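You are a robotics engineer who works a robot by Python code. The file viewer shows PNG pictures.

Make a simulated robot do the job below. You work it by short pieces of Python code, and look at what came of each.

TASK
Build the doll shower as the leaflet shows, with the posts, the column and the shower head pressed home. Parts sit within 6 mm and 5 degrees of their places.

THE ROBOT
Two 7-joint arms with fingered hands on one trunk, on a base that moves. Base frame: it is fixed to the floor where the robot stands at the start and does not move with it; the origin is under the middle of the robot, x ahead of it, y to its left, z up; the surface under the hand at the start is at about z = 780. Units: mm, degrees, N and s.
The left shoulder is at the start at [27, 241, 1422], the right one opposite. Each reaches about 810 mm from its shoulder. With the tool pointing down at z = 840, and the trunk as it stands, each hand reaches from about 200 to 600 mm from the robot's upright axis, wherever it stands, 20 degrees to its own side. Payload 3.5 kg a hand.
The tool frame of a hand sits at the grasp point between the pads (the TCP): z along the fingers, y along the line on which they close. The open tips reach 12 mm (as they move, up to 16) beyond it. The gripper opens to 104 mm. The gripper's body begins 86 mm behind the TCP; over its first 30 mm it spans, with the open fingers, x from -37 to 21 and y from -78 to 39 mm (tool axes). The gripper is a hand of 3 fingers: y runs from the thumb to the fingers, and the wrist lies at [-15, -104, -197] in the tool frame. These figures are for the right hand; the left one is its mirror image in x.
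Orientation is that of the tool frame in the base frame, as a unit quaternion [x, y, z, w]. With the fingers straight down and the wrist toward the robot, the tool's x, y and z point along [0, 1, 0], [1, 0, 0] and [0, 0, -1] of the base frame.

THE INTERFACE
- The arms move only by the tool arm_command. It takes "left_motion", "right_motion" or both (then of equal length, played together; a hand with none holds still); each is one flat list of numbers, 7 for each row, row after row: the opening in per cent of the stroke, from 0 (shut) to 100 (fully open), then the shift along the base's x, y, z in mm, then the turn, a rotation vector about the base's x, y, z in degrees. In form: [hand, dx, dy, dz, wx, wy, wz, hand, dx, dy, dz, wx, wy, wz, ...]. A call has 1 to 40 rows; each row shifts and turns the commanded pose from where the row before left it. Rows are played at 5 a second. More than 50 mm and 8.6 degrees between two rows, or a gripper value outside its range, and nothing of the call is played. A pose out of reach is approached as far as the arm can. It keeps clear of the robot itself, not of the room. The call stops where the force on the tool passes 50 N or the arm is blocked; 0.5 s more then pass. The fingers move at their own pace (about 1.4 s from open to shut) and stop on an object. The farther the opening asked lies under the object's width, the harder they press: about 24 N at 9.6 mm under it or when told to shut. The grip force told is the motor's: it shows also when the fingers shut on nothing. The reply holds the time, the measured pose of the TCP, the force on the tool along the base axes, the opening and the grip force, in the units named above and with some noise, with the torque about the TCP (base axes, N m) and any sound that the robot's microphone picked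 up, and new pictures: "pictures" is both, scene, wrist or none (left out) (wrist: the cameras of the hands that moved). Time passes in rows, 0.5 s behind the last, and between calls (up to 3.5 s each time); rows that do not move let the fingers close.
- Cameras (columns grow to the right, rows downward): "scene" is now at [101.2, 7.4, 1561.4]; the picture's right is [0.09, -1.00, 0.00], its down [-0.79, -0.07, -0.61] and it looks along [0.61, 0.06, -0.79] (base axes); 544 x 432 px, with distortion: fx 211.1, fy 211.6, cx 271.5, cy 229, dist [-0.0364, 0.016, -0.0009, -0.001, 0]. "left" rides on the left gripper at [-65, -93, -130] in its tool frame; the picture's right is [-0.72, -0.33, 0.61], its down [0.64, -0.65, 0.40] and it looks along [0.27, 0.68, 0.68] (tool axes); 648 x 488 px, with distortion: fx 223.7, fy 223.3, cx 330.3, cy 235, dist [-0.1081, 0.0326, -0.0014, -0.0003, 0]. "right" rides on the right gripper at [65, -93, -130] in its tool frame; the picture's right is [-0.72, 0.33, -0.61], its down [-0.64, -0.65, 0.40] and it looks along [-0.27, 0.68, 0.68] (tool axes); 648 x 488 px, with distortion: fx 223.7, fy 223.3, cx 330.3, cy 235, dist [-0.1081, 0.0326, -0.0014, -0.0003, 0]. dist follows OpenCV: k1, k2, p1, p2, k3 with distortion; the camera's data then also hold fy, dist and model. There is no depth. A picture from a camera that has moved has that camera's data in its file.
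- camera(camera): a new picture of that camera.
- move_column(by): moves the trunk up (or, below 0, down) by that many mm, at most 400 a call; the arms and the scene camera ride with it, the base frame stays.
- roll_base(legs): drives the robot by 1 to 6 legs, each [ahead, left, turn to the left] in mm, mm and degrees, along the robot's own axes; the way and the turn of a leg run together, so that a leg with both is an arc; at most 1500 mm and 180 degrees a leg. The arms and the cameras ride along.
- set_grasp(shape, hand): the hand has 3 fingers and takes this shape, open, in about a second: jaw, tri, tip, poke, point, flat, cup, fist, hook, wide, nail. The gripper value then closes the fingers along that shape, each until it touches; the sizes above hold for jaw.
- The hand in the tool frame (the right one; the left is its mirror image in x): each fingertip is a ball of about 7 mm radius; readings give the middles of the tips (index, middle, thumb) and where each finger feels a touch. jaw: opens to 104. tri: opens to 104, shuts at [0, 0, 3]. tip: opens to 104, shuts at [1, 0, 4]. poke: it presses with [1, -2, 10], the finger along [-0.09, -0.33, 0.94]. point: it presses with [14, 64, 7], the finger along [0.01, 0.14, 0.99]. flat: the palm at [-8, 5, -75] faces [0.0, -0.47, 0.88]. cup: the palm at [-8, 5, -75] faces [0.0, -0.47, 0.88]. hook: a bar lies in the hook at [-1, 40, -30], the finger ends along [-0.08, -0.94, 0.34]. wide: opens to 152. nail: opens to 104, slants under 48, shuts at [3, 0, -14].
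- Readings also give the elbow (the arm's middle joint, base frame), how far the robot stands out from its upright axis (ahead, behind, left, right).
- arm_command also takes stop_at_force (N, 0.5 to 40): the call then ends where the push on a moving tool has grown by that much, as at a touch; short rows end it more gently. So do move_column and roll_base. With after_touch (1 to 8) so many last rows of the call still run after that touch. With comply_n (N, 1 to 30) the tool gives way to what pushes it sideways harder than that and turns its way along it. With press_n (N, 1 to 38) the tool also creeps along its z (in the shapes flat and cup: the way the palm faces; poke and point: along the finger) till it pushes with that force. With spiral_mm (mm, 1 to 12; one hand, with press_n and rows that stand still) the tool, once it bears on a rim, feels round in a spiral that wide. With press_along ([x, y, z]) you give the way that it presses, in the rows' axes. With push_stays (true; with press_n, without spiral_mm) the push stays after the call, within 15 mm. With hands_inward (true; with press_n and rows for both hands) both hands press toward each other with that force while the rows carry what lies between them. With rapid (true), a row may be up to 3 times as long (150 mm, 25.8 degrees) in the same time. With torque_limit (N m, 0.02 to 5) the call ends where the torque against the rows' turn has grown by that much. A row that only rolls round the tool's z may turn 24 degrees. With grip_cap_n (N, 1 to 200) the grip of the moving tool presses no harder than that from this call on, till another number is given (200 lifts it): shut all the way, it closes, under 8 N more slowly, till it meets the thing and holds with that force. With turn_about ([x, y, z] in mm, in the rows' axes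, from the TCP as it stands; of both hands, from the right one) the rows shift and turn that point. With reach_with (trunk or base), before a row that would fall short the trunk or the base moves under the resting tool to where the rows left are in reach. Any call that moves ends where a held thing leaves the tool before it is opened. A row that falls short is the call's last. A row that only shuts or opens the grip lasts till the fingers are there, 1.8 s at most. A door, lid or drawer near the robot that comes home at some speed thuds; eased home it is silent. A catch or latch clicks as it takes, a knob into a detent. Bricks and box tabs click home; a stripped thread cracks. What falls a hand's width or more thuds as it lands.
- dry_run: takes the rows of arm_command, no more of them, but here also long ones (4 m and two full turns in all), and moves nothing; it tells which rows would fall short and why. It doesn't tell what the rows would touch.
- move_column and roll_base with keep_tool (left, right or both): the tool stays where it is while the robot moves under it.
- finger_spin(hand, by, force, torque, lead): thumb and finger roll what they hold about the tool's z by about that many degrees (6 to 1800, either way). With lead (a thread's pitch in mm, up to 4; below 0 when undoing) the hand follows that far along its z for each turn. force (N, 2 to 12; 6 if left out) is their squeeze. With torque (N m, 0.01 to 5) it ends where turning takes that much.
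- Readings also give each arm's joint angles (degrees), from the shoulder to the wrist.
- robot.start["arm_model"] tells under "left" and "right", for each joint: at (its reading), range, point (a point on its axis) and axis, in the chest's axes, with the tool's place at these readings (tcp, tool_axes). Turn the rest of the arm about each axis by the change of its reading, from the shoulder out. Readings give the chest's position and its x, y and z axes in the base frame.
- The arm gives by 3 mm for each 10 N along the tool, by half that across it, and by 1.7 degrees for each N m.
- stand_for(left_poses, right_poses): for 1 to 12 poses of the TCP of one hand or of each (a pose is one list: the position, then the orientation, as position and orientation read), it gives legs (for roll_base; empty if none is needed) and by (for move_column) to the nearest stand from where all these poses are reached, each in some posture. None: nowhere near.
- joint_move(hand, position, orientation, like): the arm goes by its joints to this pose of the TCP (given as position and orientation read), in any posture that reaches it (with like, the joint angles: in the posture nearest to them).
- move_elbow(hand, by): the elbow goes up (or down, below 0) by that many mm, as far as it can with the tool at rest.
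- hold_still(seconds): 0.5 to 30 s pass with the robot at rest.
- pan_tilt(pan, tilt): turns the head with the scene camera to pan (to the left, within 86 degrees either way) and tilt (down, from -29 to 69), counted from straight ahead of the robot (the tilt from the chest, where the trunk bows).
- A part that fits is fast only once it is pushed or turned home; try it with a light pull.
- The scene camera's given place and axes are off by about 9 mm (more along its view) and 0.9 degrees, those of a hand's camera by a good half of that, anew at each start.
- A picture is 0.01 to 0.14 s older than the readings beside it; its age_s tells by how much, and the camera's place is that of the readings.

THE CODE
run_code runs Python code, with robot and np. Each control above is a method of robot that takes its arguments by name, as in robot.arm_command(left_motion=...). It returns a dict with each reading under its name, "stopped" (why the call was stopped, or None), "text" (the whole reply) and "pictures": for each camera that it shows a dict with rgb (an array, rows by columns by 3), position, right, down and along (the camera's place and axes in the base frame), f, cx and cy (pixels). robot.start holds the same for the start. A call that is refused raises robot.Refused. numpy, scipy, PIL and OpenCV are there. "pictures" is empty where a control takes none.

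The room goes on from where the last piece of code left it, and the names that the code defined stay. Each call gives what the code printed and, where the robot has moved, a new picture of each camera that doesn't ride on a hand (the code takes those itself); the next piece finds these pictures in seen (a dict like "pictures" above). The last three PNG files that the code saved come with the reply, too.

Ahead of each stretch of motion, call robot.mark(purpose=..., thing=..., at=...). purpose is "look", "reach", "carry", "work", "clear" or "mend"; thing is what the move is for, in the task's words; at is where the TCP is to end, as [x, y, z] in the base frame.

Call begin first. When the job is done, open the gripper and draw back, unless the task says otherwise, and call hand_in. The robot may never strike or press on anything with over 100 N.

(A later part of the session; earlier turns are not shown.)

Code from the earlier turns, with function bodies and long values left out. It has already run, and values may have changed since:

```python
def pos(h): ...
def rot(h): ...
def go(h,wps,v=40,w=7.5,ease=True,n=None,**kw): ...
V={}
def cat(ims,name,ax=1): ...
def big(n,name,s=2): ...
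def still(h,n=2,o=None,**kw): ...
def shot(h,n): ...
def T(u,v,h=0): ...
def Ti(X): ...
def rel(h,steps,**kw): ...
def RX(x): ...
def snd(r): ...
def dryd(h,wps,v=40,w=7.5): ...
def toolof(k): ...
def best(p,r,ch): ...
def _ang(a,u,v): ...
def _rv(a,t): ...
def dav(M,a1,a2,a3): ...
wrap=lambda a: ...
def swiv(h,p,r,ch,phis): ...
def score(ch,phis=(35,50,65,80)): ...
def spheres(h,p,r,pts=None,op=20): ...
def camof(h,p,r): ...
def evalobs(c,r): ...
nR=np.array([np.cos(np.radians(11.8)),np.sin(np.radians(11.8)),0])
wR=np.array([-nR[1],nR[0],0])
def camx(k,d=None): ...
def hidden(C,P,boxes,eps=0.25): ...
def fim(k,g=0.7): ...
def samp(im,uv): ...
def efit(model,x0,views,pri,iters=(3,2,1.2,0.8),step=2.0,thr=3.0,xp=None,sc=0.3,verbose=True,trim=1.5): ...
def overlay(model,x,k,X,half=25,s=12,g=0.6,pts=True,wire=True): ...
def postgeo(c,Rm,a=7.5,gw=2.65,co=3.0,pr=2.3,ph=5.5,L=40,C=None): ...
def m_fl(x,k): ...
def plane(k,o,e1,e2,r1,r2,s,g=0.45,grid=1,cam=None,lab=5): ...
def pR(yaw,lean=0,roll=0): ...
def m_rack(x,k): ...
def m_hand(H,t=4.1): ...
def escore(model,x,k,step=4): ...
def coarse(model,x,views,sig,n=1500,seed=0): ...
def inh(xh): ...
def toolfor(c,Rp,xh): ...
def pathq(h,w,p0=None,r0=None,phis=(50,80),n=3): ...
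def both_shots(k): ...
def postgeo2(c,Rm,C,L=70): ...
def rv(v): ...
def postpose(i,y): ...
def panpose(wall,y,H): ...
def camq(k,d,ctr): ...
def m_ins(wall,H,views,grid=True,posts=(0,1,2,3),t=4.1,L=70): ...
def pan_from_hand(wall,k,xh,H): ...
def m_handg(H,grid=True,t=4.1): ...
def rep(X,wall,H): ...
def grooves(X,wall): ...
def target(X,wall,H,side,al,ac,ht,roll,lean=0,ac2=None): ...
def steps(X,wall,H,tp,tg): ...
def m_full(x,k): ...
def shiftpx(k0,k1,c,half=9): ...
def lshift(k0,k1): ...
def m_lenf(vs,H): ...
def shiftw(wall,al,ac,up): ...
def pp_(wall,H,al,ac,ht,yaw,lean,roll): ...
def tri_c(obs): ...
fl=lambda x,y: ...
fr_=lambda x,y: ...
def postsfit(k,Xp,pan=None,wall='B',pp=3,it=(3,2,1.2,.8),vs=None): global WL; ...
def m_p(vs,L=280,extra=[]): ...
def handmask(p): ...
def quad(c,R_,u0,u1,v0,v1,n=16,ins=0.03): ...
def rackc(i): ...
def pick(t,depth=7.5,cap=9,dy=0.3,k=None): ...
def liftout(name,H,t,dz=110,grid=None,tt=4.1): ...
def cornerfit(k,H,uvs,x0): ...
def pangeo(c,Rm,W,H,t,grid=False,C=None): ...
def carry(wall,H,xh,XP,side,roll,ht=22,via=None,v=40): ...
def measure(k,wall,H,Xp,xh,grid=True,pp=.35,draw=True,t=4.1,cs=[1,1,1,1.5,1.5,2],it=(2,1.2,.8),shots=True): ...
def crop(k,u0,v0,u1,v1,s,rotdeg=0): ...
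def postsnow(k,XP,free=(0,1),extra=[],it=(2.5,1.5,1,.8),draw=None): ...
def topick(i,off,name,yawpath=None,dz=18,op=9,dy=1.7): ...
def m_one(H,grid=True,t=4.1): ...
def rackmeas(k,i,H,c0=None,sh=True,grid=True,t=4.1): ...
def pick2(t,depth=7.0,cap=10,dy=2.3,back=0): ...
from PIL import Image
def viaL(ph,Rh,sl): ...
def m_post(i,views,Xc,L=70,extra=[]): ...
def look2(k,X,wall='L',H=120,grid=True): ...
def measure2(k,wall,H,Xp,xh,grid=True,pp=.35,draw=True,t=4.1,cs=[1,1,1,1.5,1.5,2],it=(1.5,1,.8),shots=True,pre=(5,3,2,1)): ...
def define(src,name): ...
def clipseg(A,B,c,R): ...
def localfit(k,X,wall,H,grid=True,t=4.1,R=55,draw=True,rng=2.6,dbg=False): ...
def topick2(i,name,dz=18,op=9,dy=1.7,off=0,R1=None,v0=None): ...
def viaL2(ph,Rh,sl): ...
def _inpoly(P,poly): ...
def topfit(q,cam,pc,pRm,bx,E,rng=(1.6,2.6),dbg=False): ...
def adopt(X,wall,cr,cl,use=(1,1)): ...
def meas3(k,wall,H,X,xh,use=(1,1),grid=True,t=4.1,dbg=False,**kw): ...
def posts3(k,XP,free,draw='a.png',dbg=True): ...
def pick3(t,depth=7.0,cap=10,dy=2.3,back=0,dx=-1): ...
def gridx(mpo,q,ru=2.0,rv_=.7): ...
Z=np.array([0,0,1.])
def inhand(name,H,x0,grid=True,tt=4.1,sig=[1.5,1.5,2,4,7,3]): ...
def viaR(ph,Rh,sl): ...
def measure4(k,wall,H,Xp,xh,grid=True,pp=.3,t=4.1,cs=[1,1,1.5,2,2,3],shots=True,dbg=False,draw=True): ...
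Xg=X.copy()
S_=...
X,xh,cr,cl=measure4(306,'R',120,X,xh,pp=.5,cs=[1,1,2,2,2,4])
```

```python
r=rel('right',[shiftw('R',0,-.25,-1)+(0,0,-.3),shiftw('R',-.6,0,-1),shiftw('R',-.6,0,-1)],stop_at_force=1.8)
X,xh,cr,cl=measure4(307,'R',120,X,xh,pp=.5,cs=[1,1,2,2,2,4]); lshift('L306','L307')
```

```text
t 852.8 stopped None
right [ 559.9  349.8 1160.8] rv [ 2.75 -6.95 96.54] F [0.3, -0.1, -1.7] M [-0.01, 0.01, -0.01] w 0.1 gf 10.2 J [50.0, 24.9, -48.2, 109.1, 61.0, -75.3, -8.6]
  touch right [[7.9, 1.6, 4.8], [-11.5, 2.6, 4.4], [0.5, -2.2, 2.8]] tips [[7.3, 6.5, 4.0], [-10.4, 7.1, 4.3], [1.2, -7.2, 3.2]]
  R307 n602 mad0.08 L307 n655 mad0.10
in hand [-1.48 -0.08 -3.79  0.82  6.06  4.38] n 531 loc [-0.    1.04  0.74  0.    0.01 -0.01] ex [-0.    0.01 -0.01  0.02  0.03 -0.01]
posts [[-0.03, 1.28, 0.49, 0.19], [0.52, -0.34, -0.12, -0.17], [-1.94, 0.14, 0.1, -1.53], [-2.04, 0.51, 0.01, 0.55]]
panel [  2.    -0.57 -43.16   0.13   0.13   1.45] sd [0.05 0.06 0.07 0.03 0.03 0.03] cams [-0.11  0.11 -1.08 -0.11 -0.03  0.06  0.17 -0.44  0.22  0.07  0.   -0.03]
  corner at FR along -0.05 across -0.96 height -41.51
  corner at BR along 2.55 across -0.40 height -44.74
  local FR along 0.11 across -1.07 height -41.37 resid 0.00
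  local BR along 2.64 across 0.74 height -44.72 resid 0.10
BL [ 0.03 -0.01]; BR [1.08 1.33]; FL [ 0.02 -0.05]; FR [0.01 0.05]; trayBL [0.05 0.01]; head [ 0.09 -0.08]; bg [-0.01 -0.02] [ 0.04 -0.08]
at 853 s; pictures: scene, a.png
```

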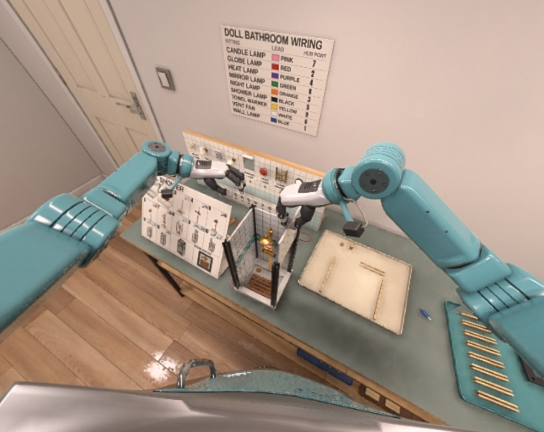

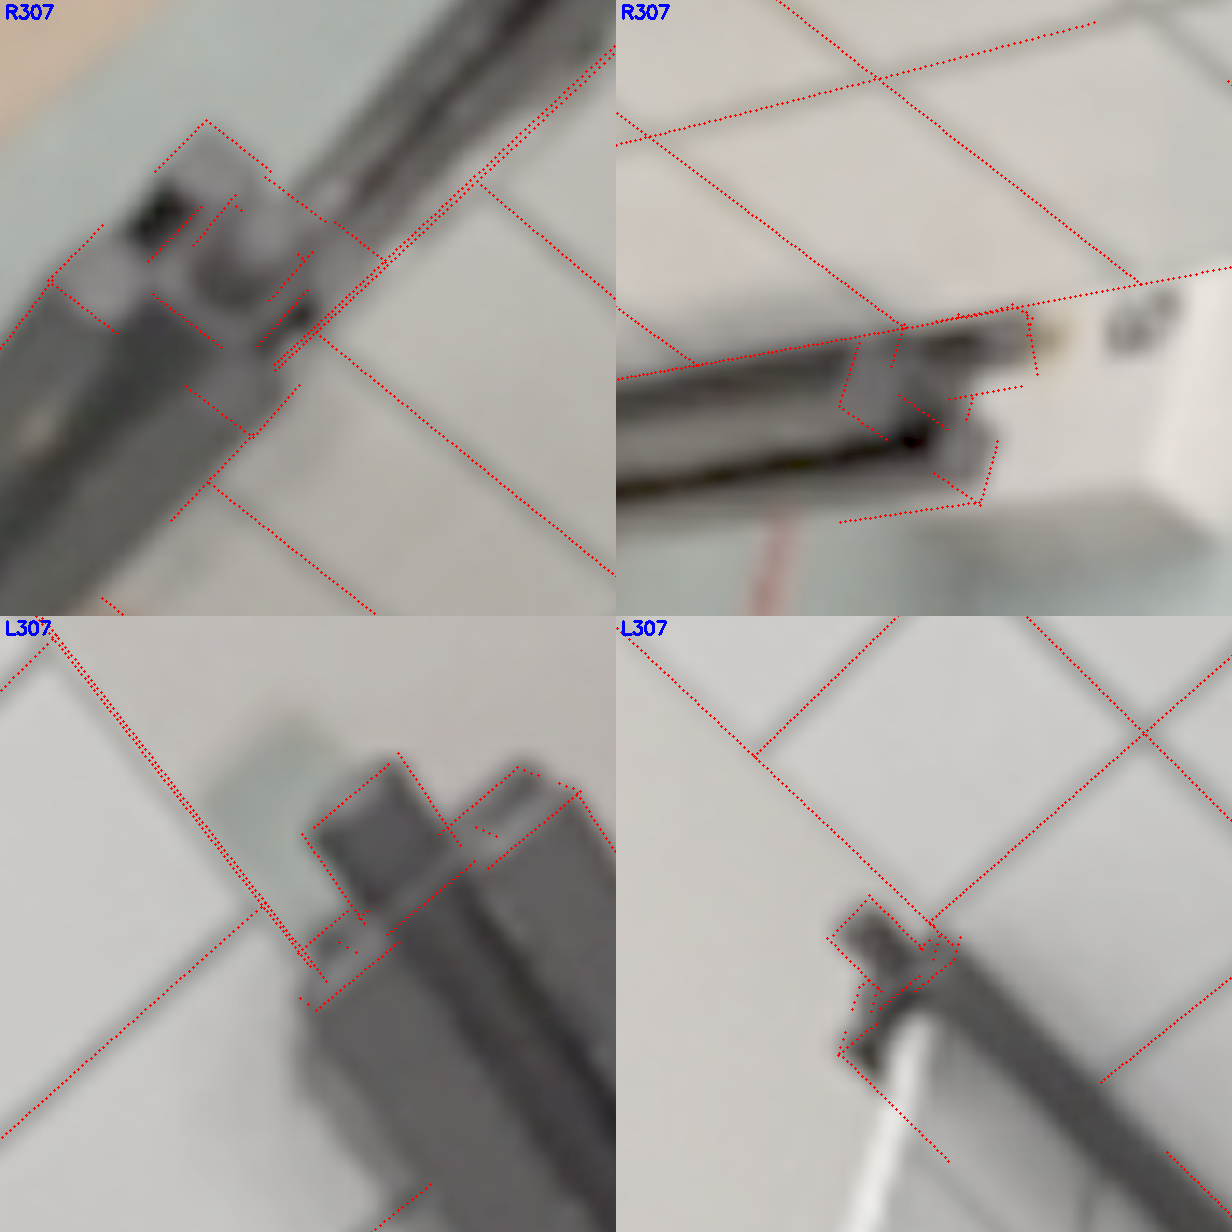

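```python
r=rel('right',[shiftw('R',.5,.3,-6),shiftw('R',.5,.3,-10)]+[shiftw('R',0,0,-11)]*5,stop_at_force=2.2)
X,xh,cr,cl=measure4(308,'R',120,X,xh,pp=.6,cs=[1,1,2,2,2,4]); lshift('L307','L308')
```

```text
t 856.0 stopped None
right [ 558.5  351.1 1087.9] rv [ 2.74 -6.95 96.08] F [0.4, 0.1, -0.4] M [-0.01, -0.03, 0.02] w 0.1 gf 9.6 J [42.7, 25.4, -51.4, 105.1, 56.0, -66.8, -13.5]
  touch right [[5.9, 2.7, 4.0], [-11.1, 2.0, 3.1], [0.6, -1.8, 3.0]] tips [[5.6, 6.6, 4.4], [-10.4, 7.1, 4.3], [1.2, -7.2, 3.2]]
  R308 n577 mad0.07 L308 n413 mad0.10
in hand [-1.8   0.07 -3.8   1.65  5.88  2.54] n 476 loc [0.3  0.94 0.28 0.04 0.08 0.08] ex [-0.01  0.02  0.01  0.01  0.01 -0.01]
posts [[-0.03, 1.28, 0.49, 0.19], [0.32, -0.25, -0.09, -0.17], [-1.94, 0.14, 0.1, -1.53], [-1.35, 0.61, -0.02, 0.64]]
panel [  -0.26    1.35 -114.7     1.37   -0.12   -0.24] sd [0.05 0.06 0.07 0.03 0.04 0.04] cams [-0.37  1.13 -0.72 -0.06  0.    0.01  0.06 -0.48 -0.    0.02  0.01 -0.02]
  corner at FR along -1.63 across 2.29 height -114.99
  corner at BR along 0.08 across -0.01 height -114.33
  local FR along -1.37 across -0.93 height -114.96 resid 0.09
  local BR along -0.14 across 1.15 height -114.47 resid 0.17
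BL [ 0.02 -0.03]; BR [-0.28 -0.57]; FL [-0.34  0.15]; FR [-0.66  1.14]; trayBL [ 0.02 -0.02]; head [-0.17  0.14]; bg [-0.03  0.03] [-0.02  0.03]
at 856 s; pictures: scene, a.png
```

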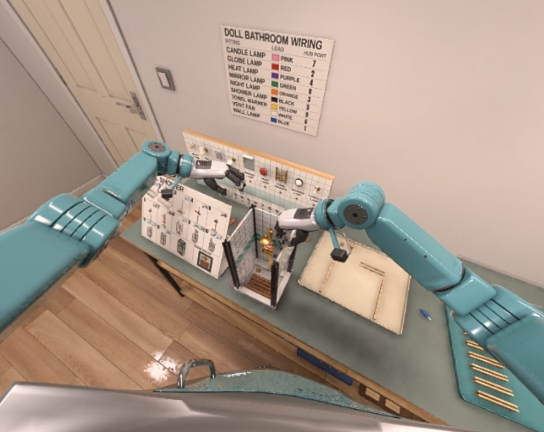

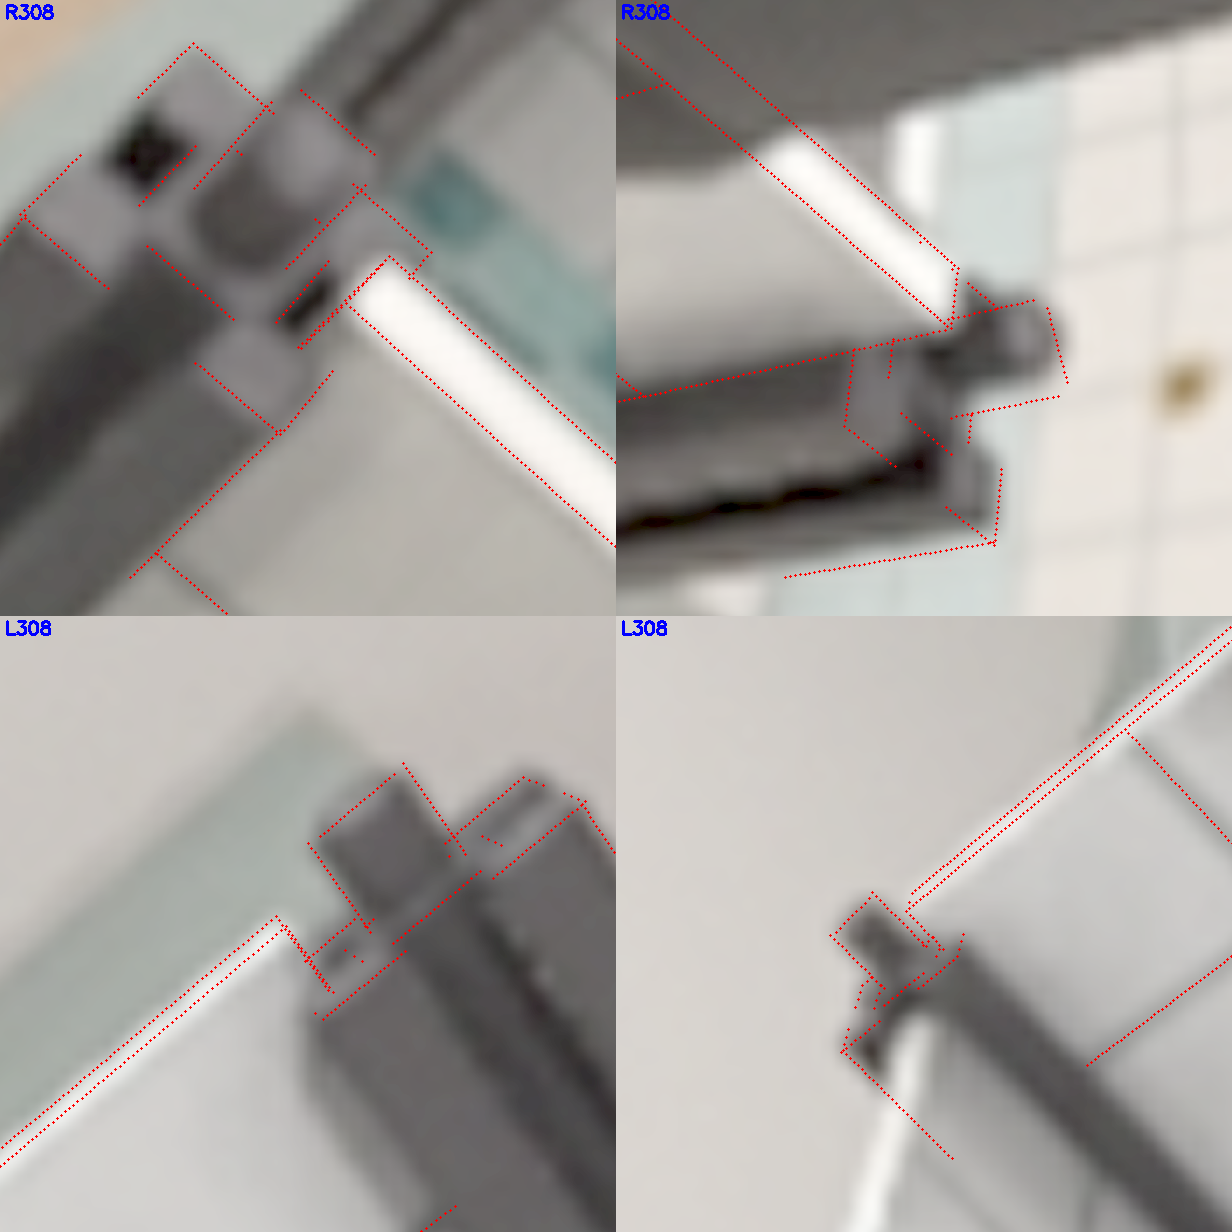

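```python
robot.mark(purpose='carry',thing='tile panel',at=list(map(float,T(0,-72,117))))
r=rel('right',[shiftw('R',.1,-.3,-10)+(0,0,.42)]*3+[shiftw('R',0,0,-11.7)]*11,stop_at_force=2.2); print(snd(r),Ti(pos('right')))
both_shots(309); lshift('L308','L309')
cat([np.array(Image.fromarray(V[q]['rgb']).resize((972,732),Image.BICUBIC)) for q in ['R309','L309']],'c.png')
```

```text
t 862.8 stopped None
right [558.7 349.6 932. ] rv [ 2.94 -6.98 97.69] F [-0.3, 0.1, -0.1] M [-0.01, -0.02, -0.06] w 0.0 gf 9.6 J [32.8, 20.9, -56.8, 82.2, 57.1, -46.2, -33.9]
  touch right [[7.3, 2.1, 3.7], [-12.2, 0.2, 3.0], [0.3, -2.5, 2.7]] tips [[7.3, 7.0, 3.4], [-11.3, 6.3, 3.9], [0.7, -8.8, 1.9]]
[] [ -1.71 -73.68 129.43]
BL [ 0.03 -0.05]; BR [ 1.43 -1.18]; FL [-0.21  0.15]; FR [-0.7  -0.18]; trayBL [-0.14 -0.04]; head [-0.15  0.  ]; bg [ 0.02 -0.02] [ 5.11 -3.11]
at 863 s; pictures: scene, c.png
```

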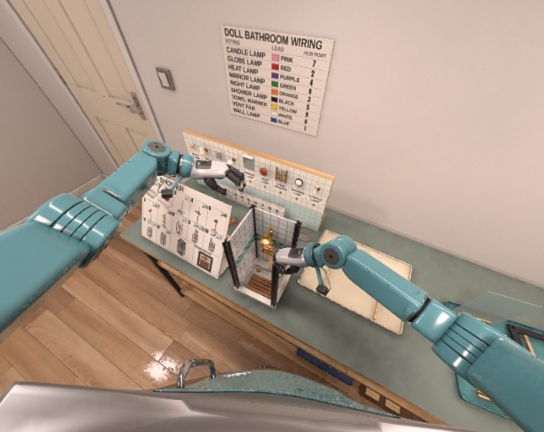

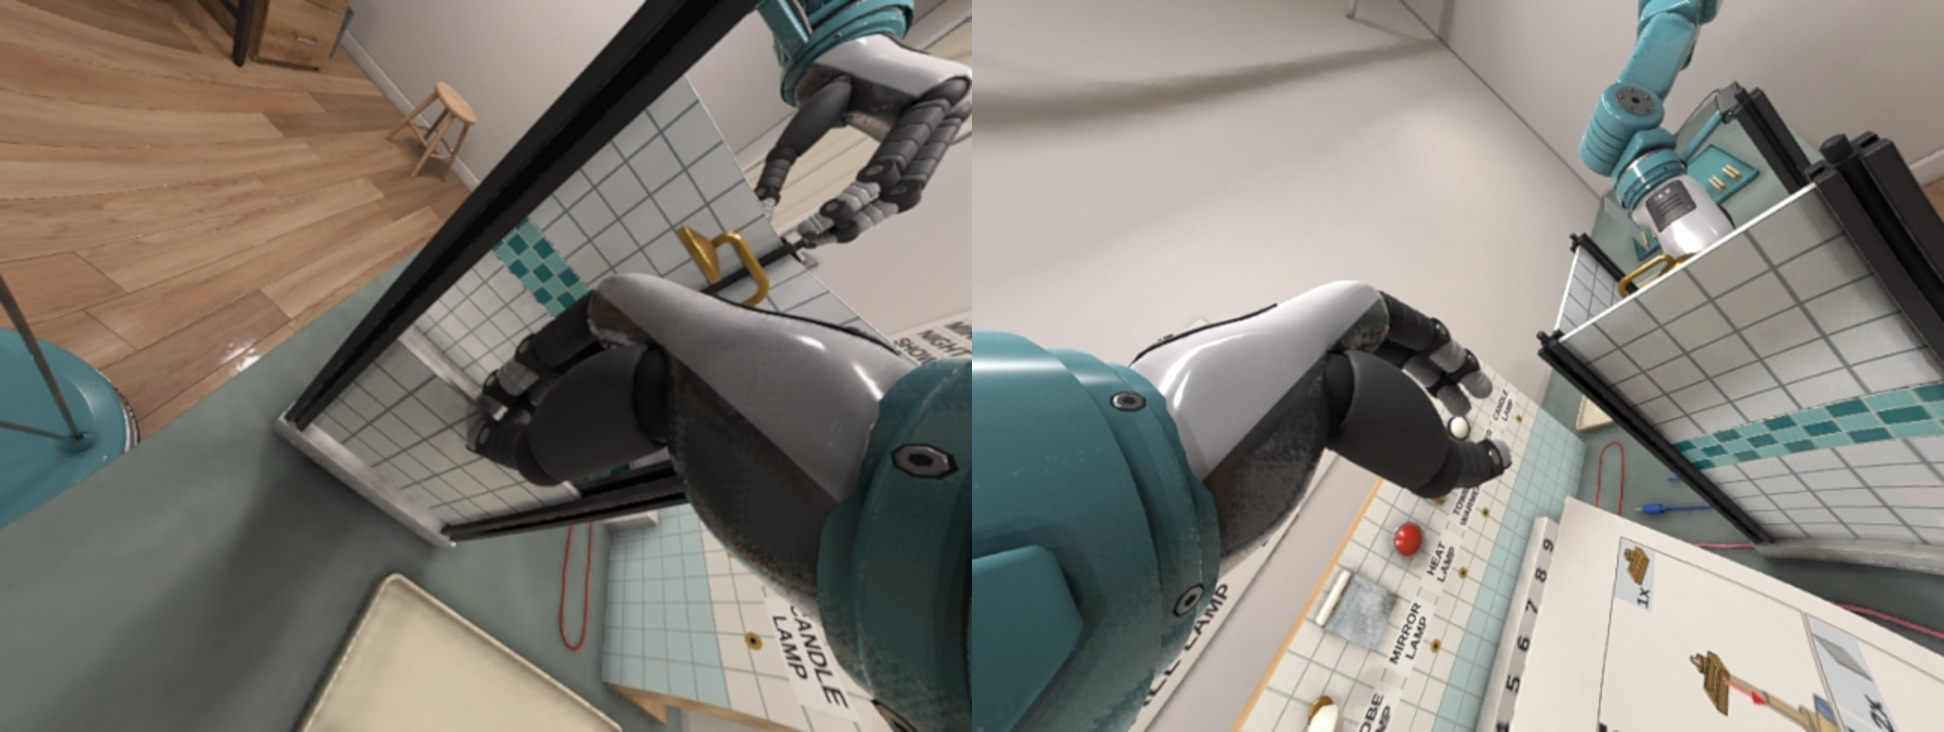

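```python
r=rel('right',[shiftw('R',0,0,-4),shiftw('R',0,0,-3),shiftw('R',0,0,-1.5),shiftw('R',0,0,-1.2),shiftw('R',0,0,-1.0)],stop_at_force=1.8); print(snd(r),Ti(pos('right')))
robot.mark(purpose='clear',thing='tile panel',at=list(map(float,T(0,-76,335))))
r=still('right',3,o=11); print(snd(r))
p_=pos('right'); vv=T(0,-1,0)-T(0,0,0)
r=go('right',[(p_+[0,0,22],rot('right'),11,15),(p_+[0,0,45]+vv*8,rot('right'),10),(p_+[0,0,215]+vv*8,rot('right'),9)],v=36)
both_shots(310)
cat([np.array(Image.fromarray(V[q]['rgb']).resize((972,732),Image.BICUBIC)) for q in ['R310','L310']],'c.png')
XP=X.copy(); XP[12:14]=[-1,1.5]; XP[4:6]=[.5,-.8]
XP=posts3(310,XP,(1,3),draw='b.png')
```

```text
t 864.1 stopped None
right [558.1 350.6 920.9] rv [ 2.94 -6.98 97.57] F [-0.8, 0.2, -0.1] M [0.04, 0.01, 0.0] w 0.0 gf 9.9 J [32.5, 20.3, -57.0, 80.0, 57.7, -44.9, -35.7]
  touch right [[6.4, 1.5, 4.1], [-10.6, 0.9, 3.2], [1.4, -1.4, 3.0]] tips [[7.3, 7.0, 3.4], [-10.9, 6.8, 4.3], [0.7, -8.8, 1.9]]
[] [ -2.2  -72.62 118.33]
t 865.6 stopped None
right [558.  350.6 921.2] rv [ 2.94 -6.98 97.69] F [0.2, 0.2, -0.5] M [-0.03, 0.0, -0.01] w 11.4 gf 0.1 J [32.5, 20.3, -57.0, 80.1, 57.6, -44.9, -35.6]
[]
t 867.8 stopped None
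right [ 558.1  342.4 1135.4] rv [ 2.85 -6.7  97.58] F [0.9, -0.7, 0.7] M [0.05, 0.02, 0.01] w 10.7 gf 0.2 J [47.1, 26.6, -49.0, 108.9, 61.1, -72.5, -11.5]
  R310 n166 mad0.16 L310 n185 mad0.07
posts [[-0.03, 1.28, 0.49, 0.19], [0.64, 0.08, -0.08, -0.86], [-1.94, 0.14, 0.1, -1.53], [-1.01, 0.78, -0.06, 0.63]] gaps back 145.2 left 145.9 right 145.6 front 143.4
refined [[-0.03, 1.28, 0.49, 0.19], [0.54, -0.22, -0.18, -0.86], [-1.94, 0.14, 0.1, -1.53], [-0.91, 0.64, -0.1, 0.63]] gaps back 145.5 left 145.9 right 145.5 front 143.5
at 868 s; pictures: scene, c.png, b.png
```

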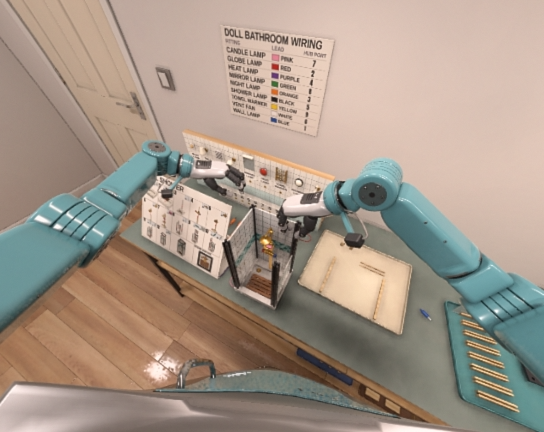

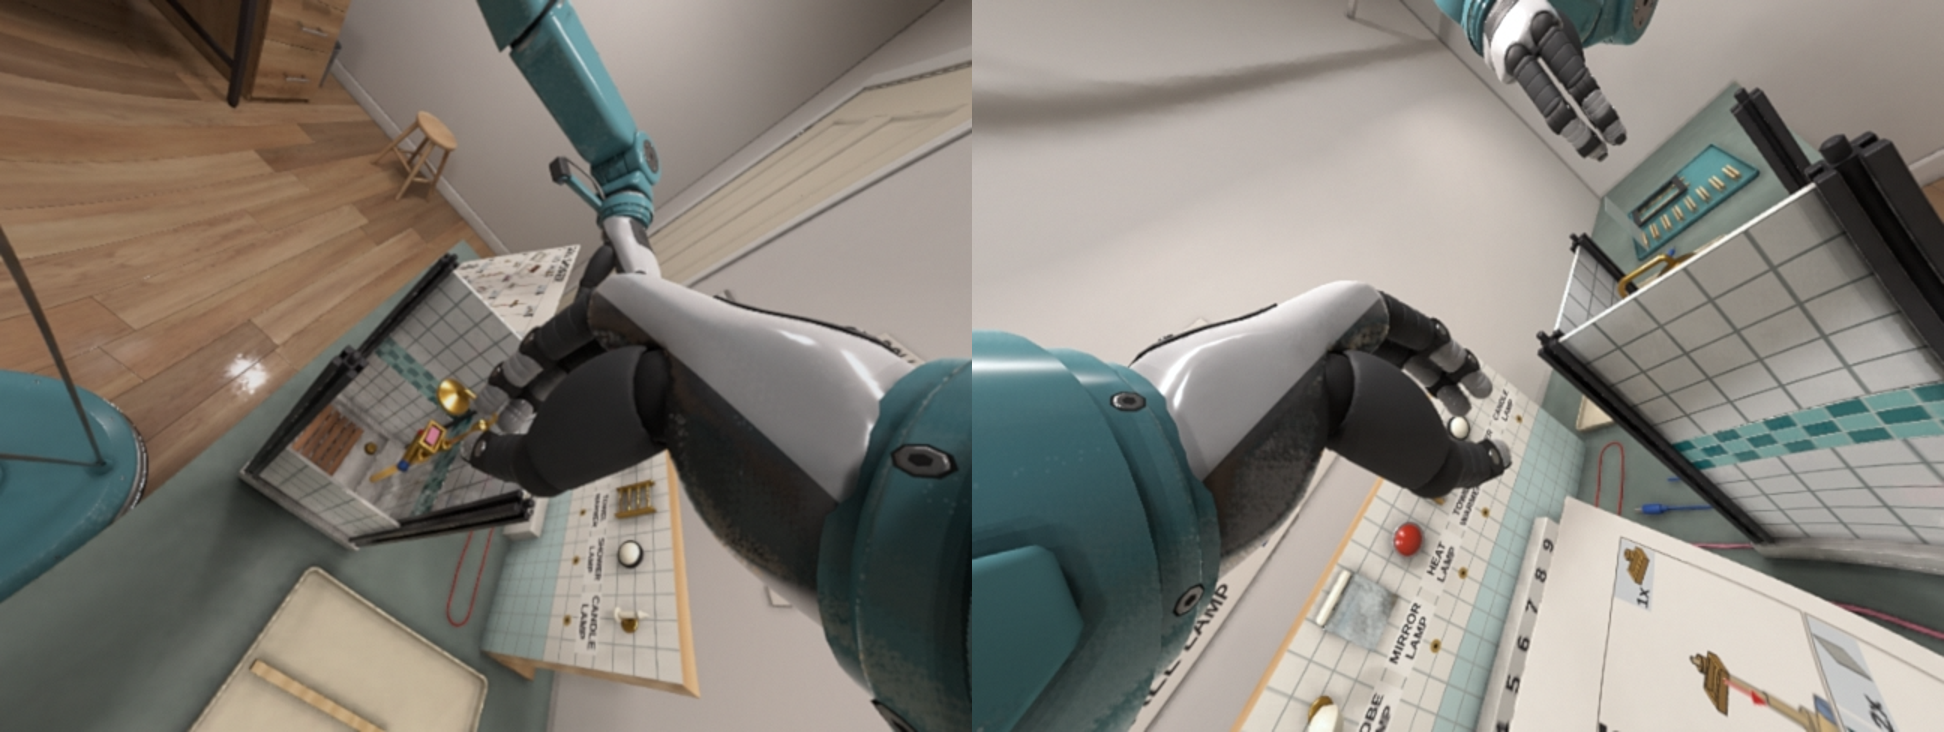

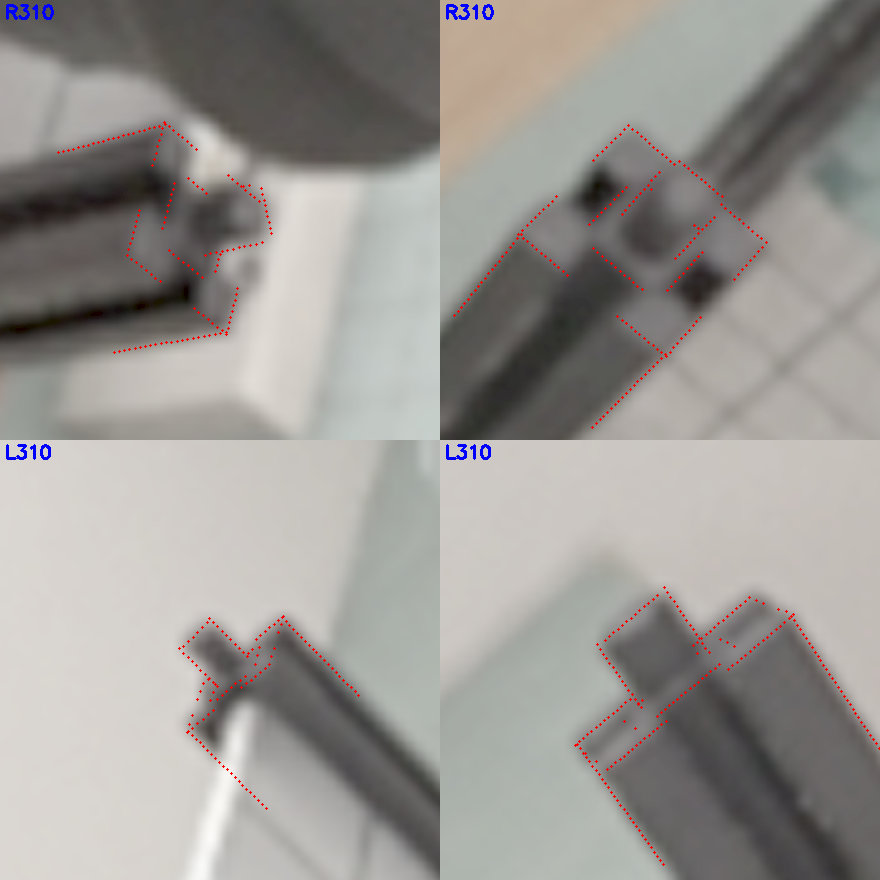

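```python
w=topick2(7,'glass panel',dz=18,op=12,dy=0); w=[(np.array([600,230,1135.]),w[0][1],12)]+w[1:]
w[2]=(np.array([770,-190,1015.]),w[2][1],12)
d=dryd('right',w,v=42); print(d,[np.round(a[0]) for a in w])
if d.startswith('every'):
    r=go('right',w,v=42)
    shot('right','R311'); big('R311','b.png',2)
    x,t=rackmeas('R311',7,160,sh=False,grid=False)
```

```text
rows 21
every row is in reach [array([ 600.,  230., 1135.]), array([ 685.,   50., 1065.]), array([ 770., -190., 1015.]), array([ 824., -279., 1003.]), array([ 824., -279.,  961.])]
t 872.4 stopped None
right [ 824.  -280.2  960.8] rv [ 0.08 -0.41 11.45] F [-0.8, -0.3, 0.8] M [-0.01, -0.01, 0.0] w 12.5 gf 0.3 J [15.8, 60.2, -10.8, 39.8, 90.2, -39.2, -38.4]
  R311 n100 mad0.12
[ 834.97 -276.48  943.37   11.63    3.12    0.01] [0.29 0.46 0.68 0.22 0.15 0.24] in tool [ 0.2 10.7 18.1]
at 872 s; pictures: scene, b.png, a.png
```

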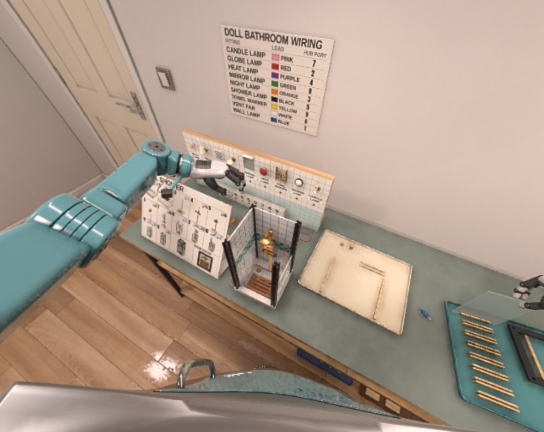

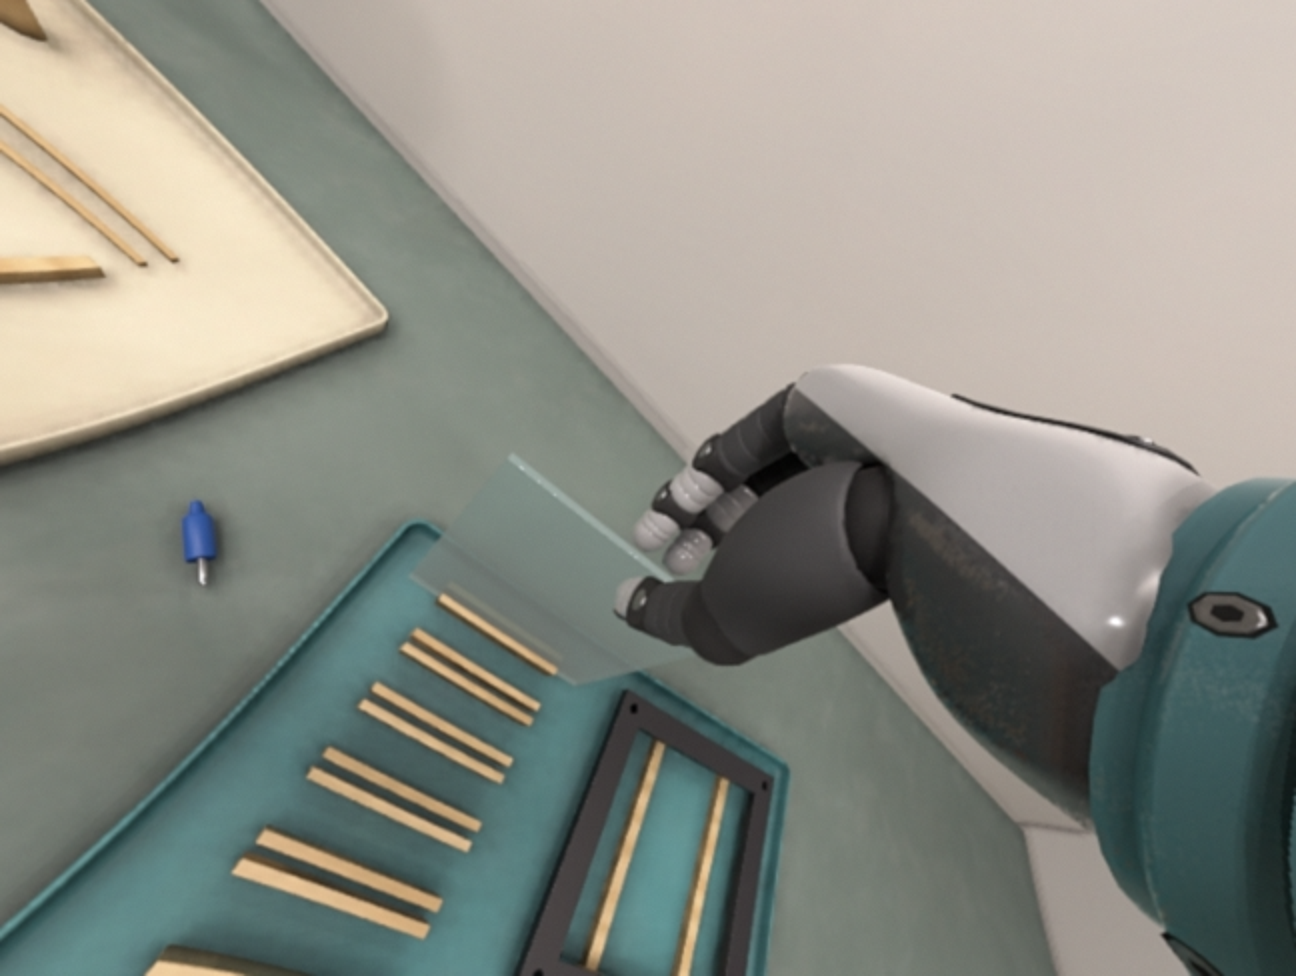

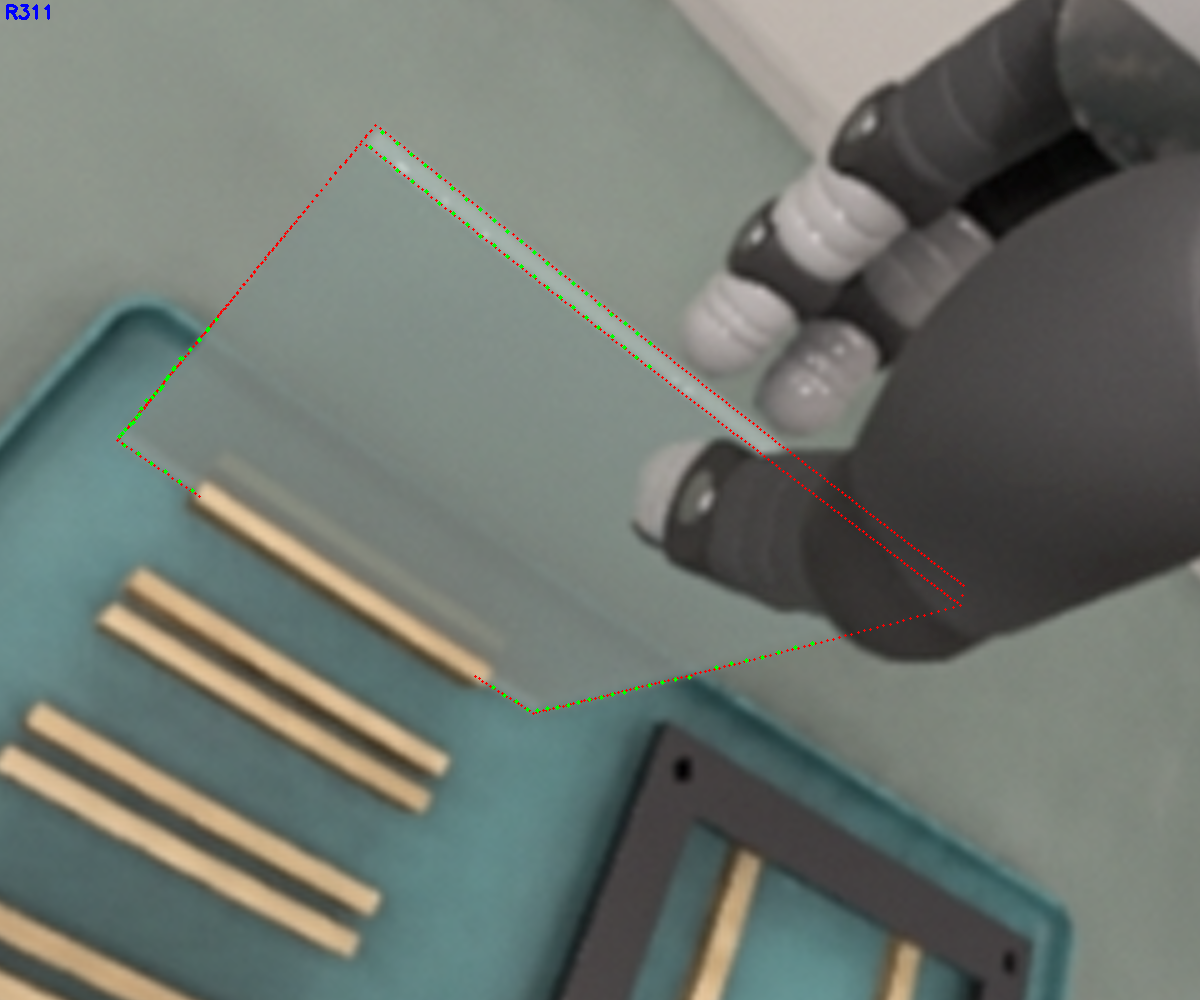

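```python
r0=rot('right'); Y=r0.apply([0,1,0]); Xa=r0.apply([1,0,0])
r=rel('right',[tuple(Y*10.3+Xa*1.7-Z*4),tuple(-Z*8),tuple(-Z*9)]+[tuple(-Y*.55-Z*10.8)]*4,stop_at_force=2.5)
if not r['stopped']:
    r=still('right',3,o=0,grip_cap_n=11)
    robot.mark(purpose='carry',thing='glass panel',at=list(map(float,T(0,-72,420))))
    p_=pos('right'); r_=rot('right'); r=go('right',[(p_+[0,0,16]+nR*.8,r_,0,8),(p_+[0,0,135]+wR*20-nR*30,r_,0,30)],v=30); print(snd(r))
    xh=inhand('R312',160,[-1.5,2,-46,0,3,0],grid=False,sig=[1.5,2.5,2,3,4,3]); big('R312','b.png',2)
```

```text
t 874.4 stopped None
right [ 831.9 -275.4  931.2] rv [ 0.   -0.49 11.61] F [-0.2, 0.0, 0.4] M [0.02, 0.02, -0.03] w 12.5 gf 0.0 J [39.9, 50.7, -11.0, 6.9, 90.2, -41.0, -65.5]
  !! right hand out of reach, approached as far as the arm can: row 5 (row 5: the arm is stretched; short by 12.0 mm and 0.0 degrees)
t 875.9 stopped None
right [ 831.6 -275.3  930.8] rv [ 0.08 -0.41 11.45] F [0.3, 0.5, -0.2] M [-0.01, -0.01, -0.01] w 0.0 gf 11.1 J [39.8, 50.7, -11.1, 7.0, 90.1, -41.0, -65.2]
  touch right [[4.9, -0.2, 4.0], [-11.0, -0.5, 3.4], [0.2, -4.5, 2.6]] tips [[4.9, 3.8, 3.8], [-10.6, 4.5, 4.1], [0.3, -10.3, 2.5]]
t 878.0 stopped None
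right [ 799.1 -261.6 1066. ] rv [ 0.   -0.49 11.45] F [-0.2, -0.1, -0.7] M [0.0, -0.01, -0.01] w 0.0 gf 11.1 J [-34.1, 79.8, 19.7, 73.7, 91.8, -35.0, -8.6]
  touch right [[4.4, -0.8, 4.8], [-11.3, -0.4, 2.9], [-0.2, -4.4, 3.2]] tips [[4.9, 3.8, 3.8], [-10.4, 4.5, 4.0], [0.4, -9.3, 2.8]]
[]
  R312 n85 mad0.18
[ -3.81  -1.47 -44.22  -1.89   6.72   0.16] [0.27 0.74 0.94 0.19 0.23 0.12]
at 878 s; pictures: scene, a.png, b.png
```

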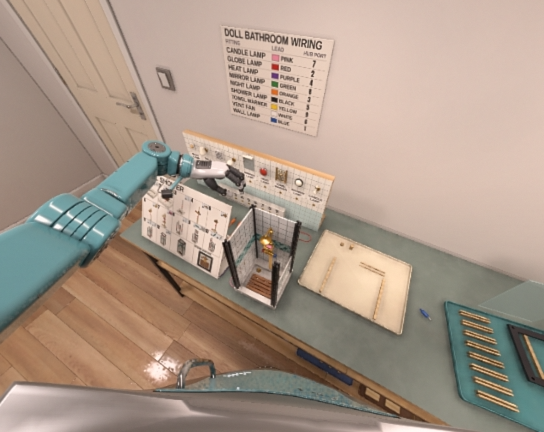

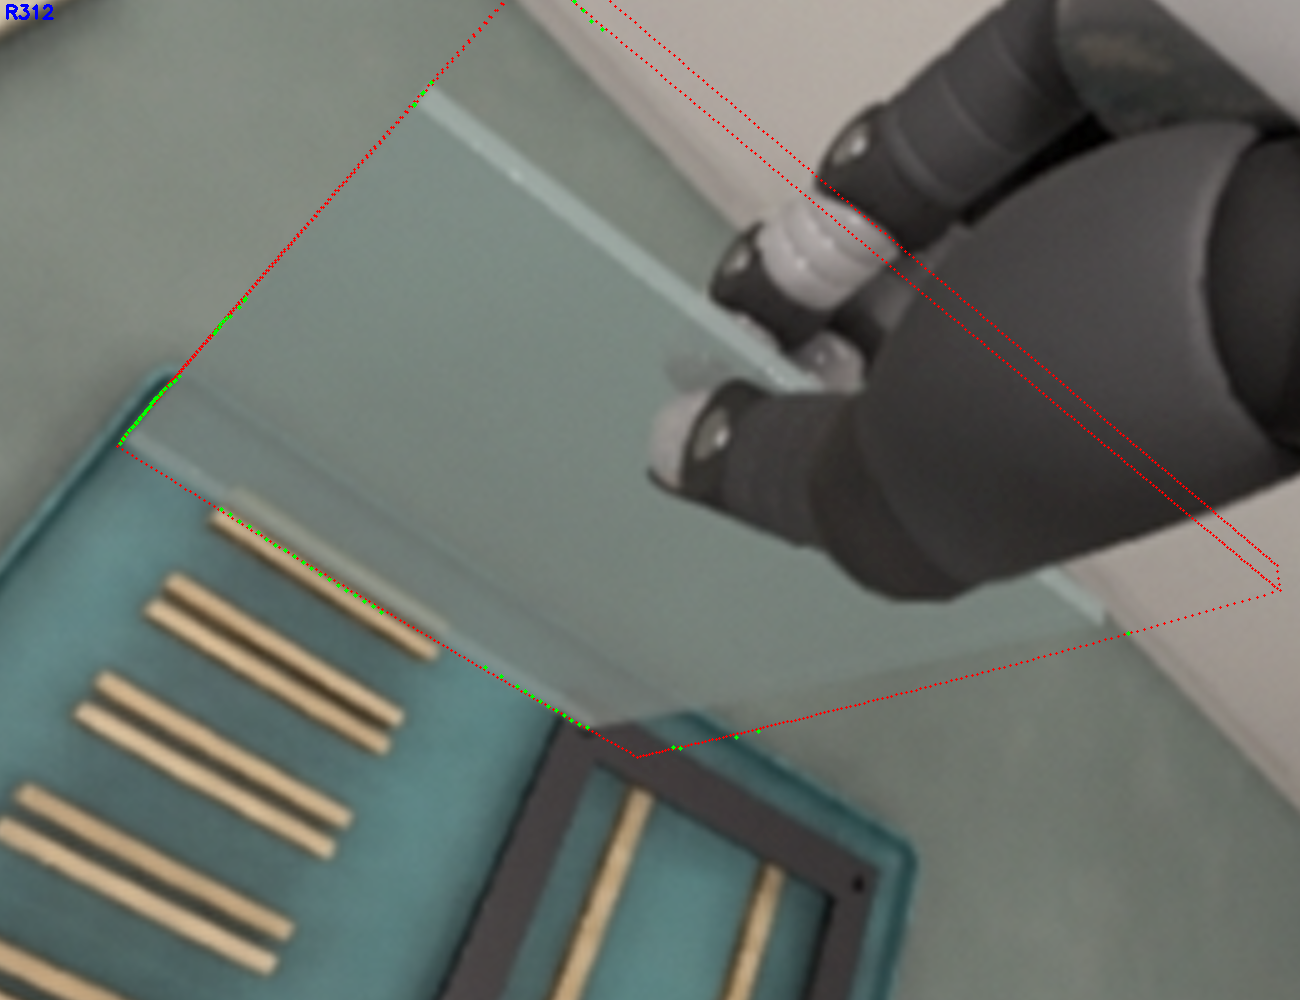

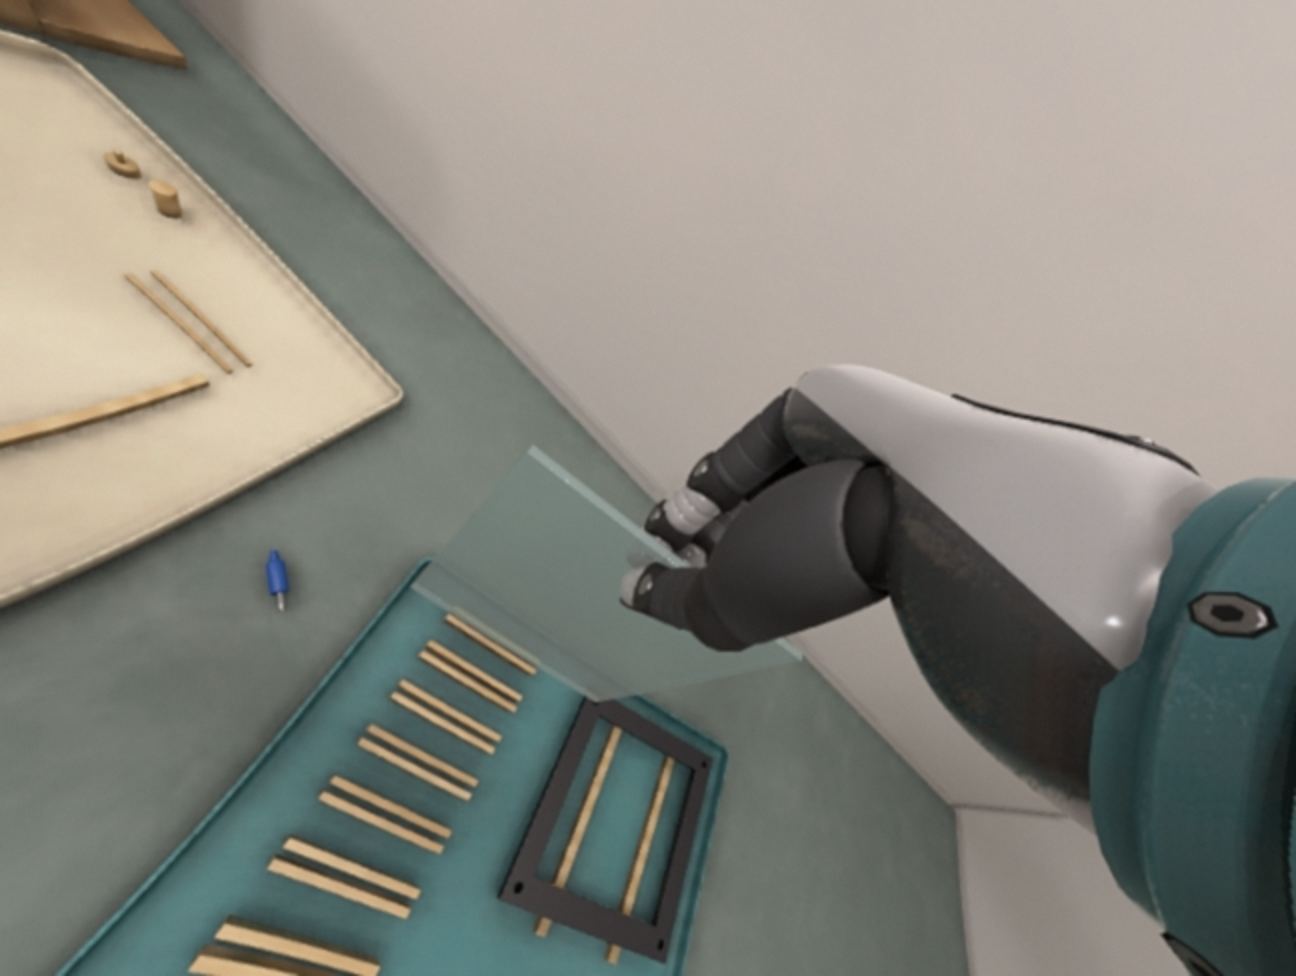

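```python
xh=cornerfit('R312',160,np.array([[264,225],[400.4,330],[206,293],[300,350.6]]),np.array([-1.5,-2,-12,0,3,0.])); print(np.round(xh,2))
mh=m_handg(160,False,4.1)
xh=efit(mh,xh,['R312'],[3]*6,iters=(2,1.5,1,.8),step=2,thr=1.2); print(np.round(xh,2),np.round(efit.sd,2))
cat([overlay(mh,xh,'R312',(305,290),(115,80),7,0.9)],'a.png')
```

```text
[ -4.17  -0.88 -12.15  -0.74   3.08  -0.86]
  R312 n191 mad0.11
[ -4.01  -1.47 -12.    -1.3    3.69  -0.03] [0.16 0.36 0.56 0.14 0.1  0.08]
at 878 s; pictures: a.png
```

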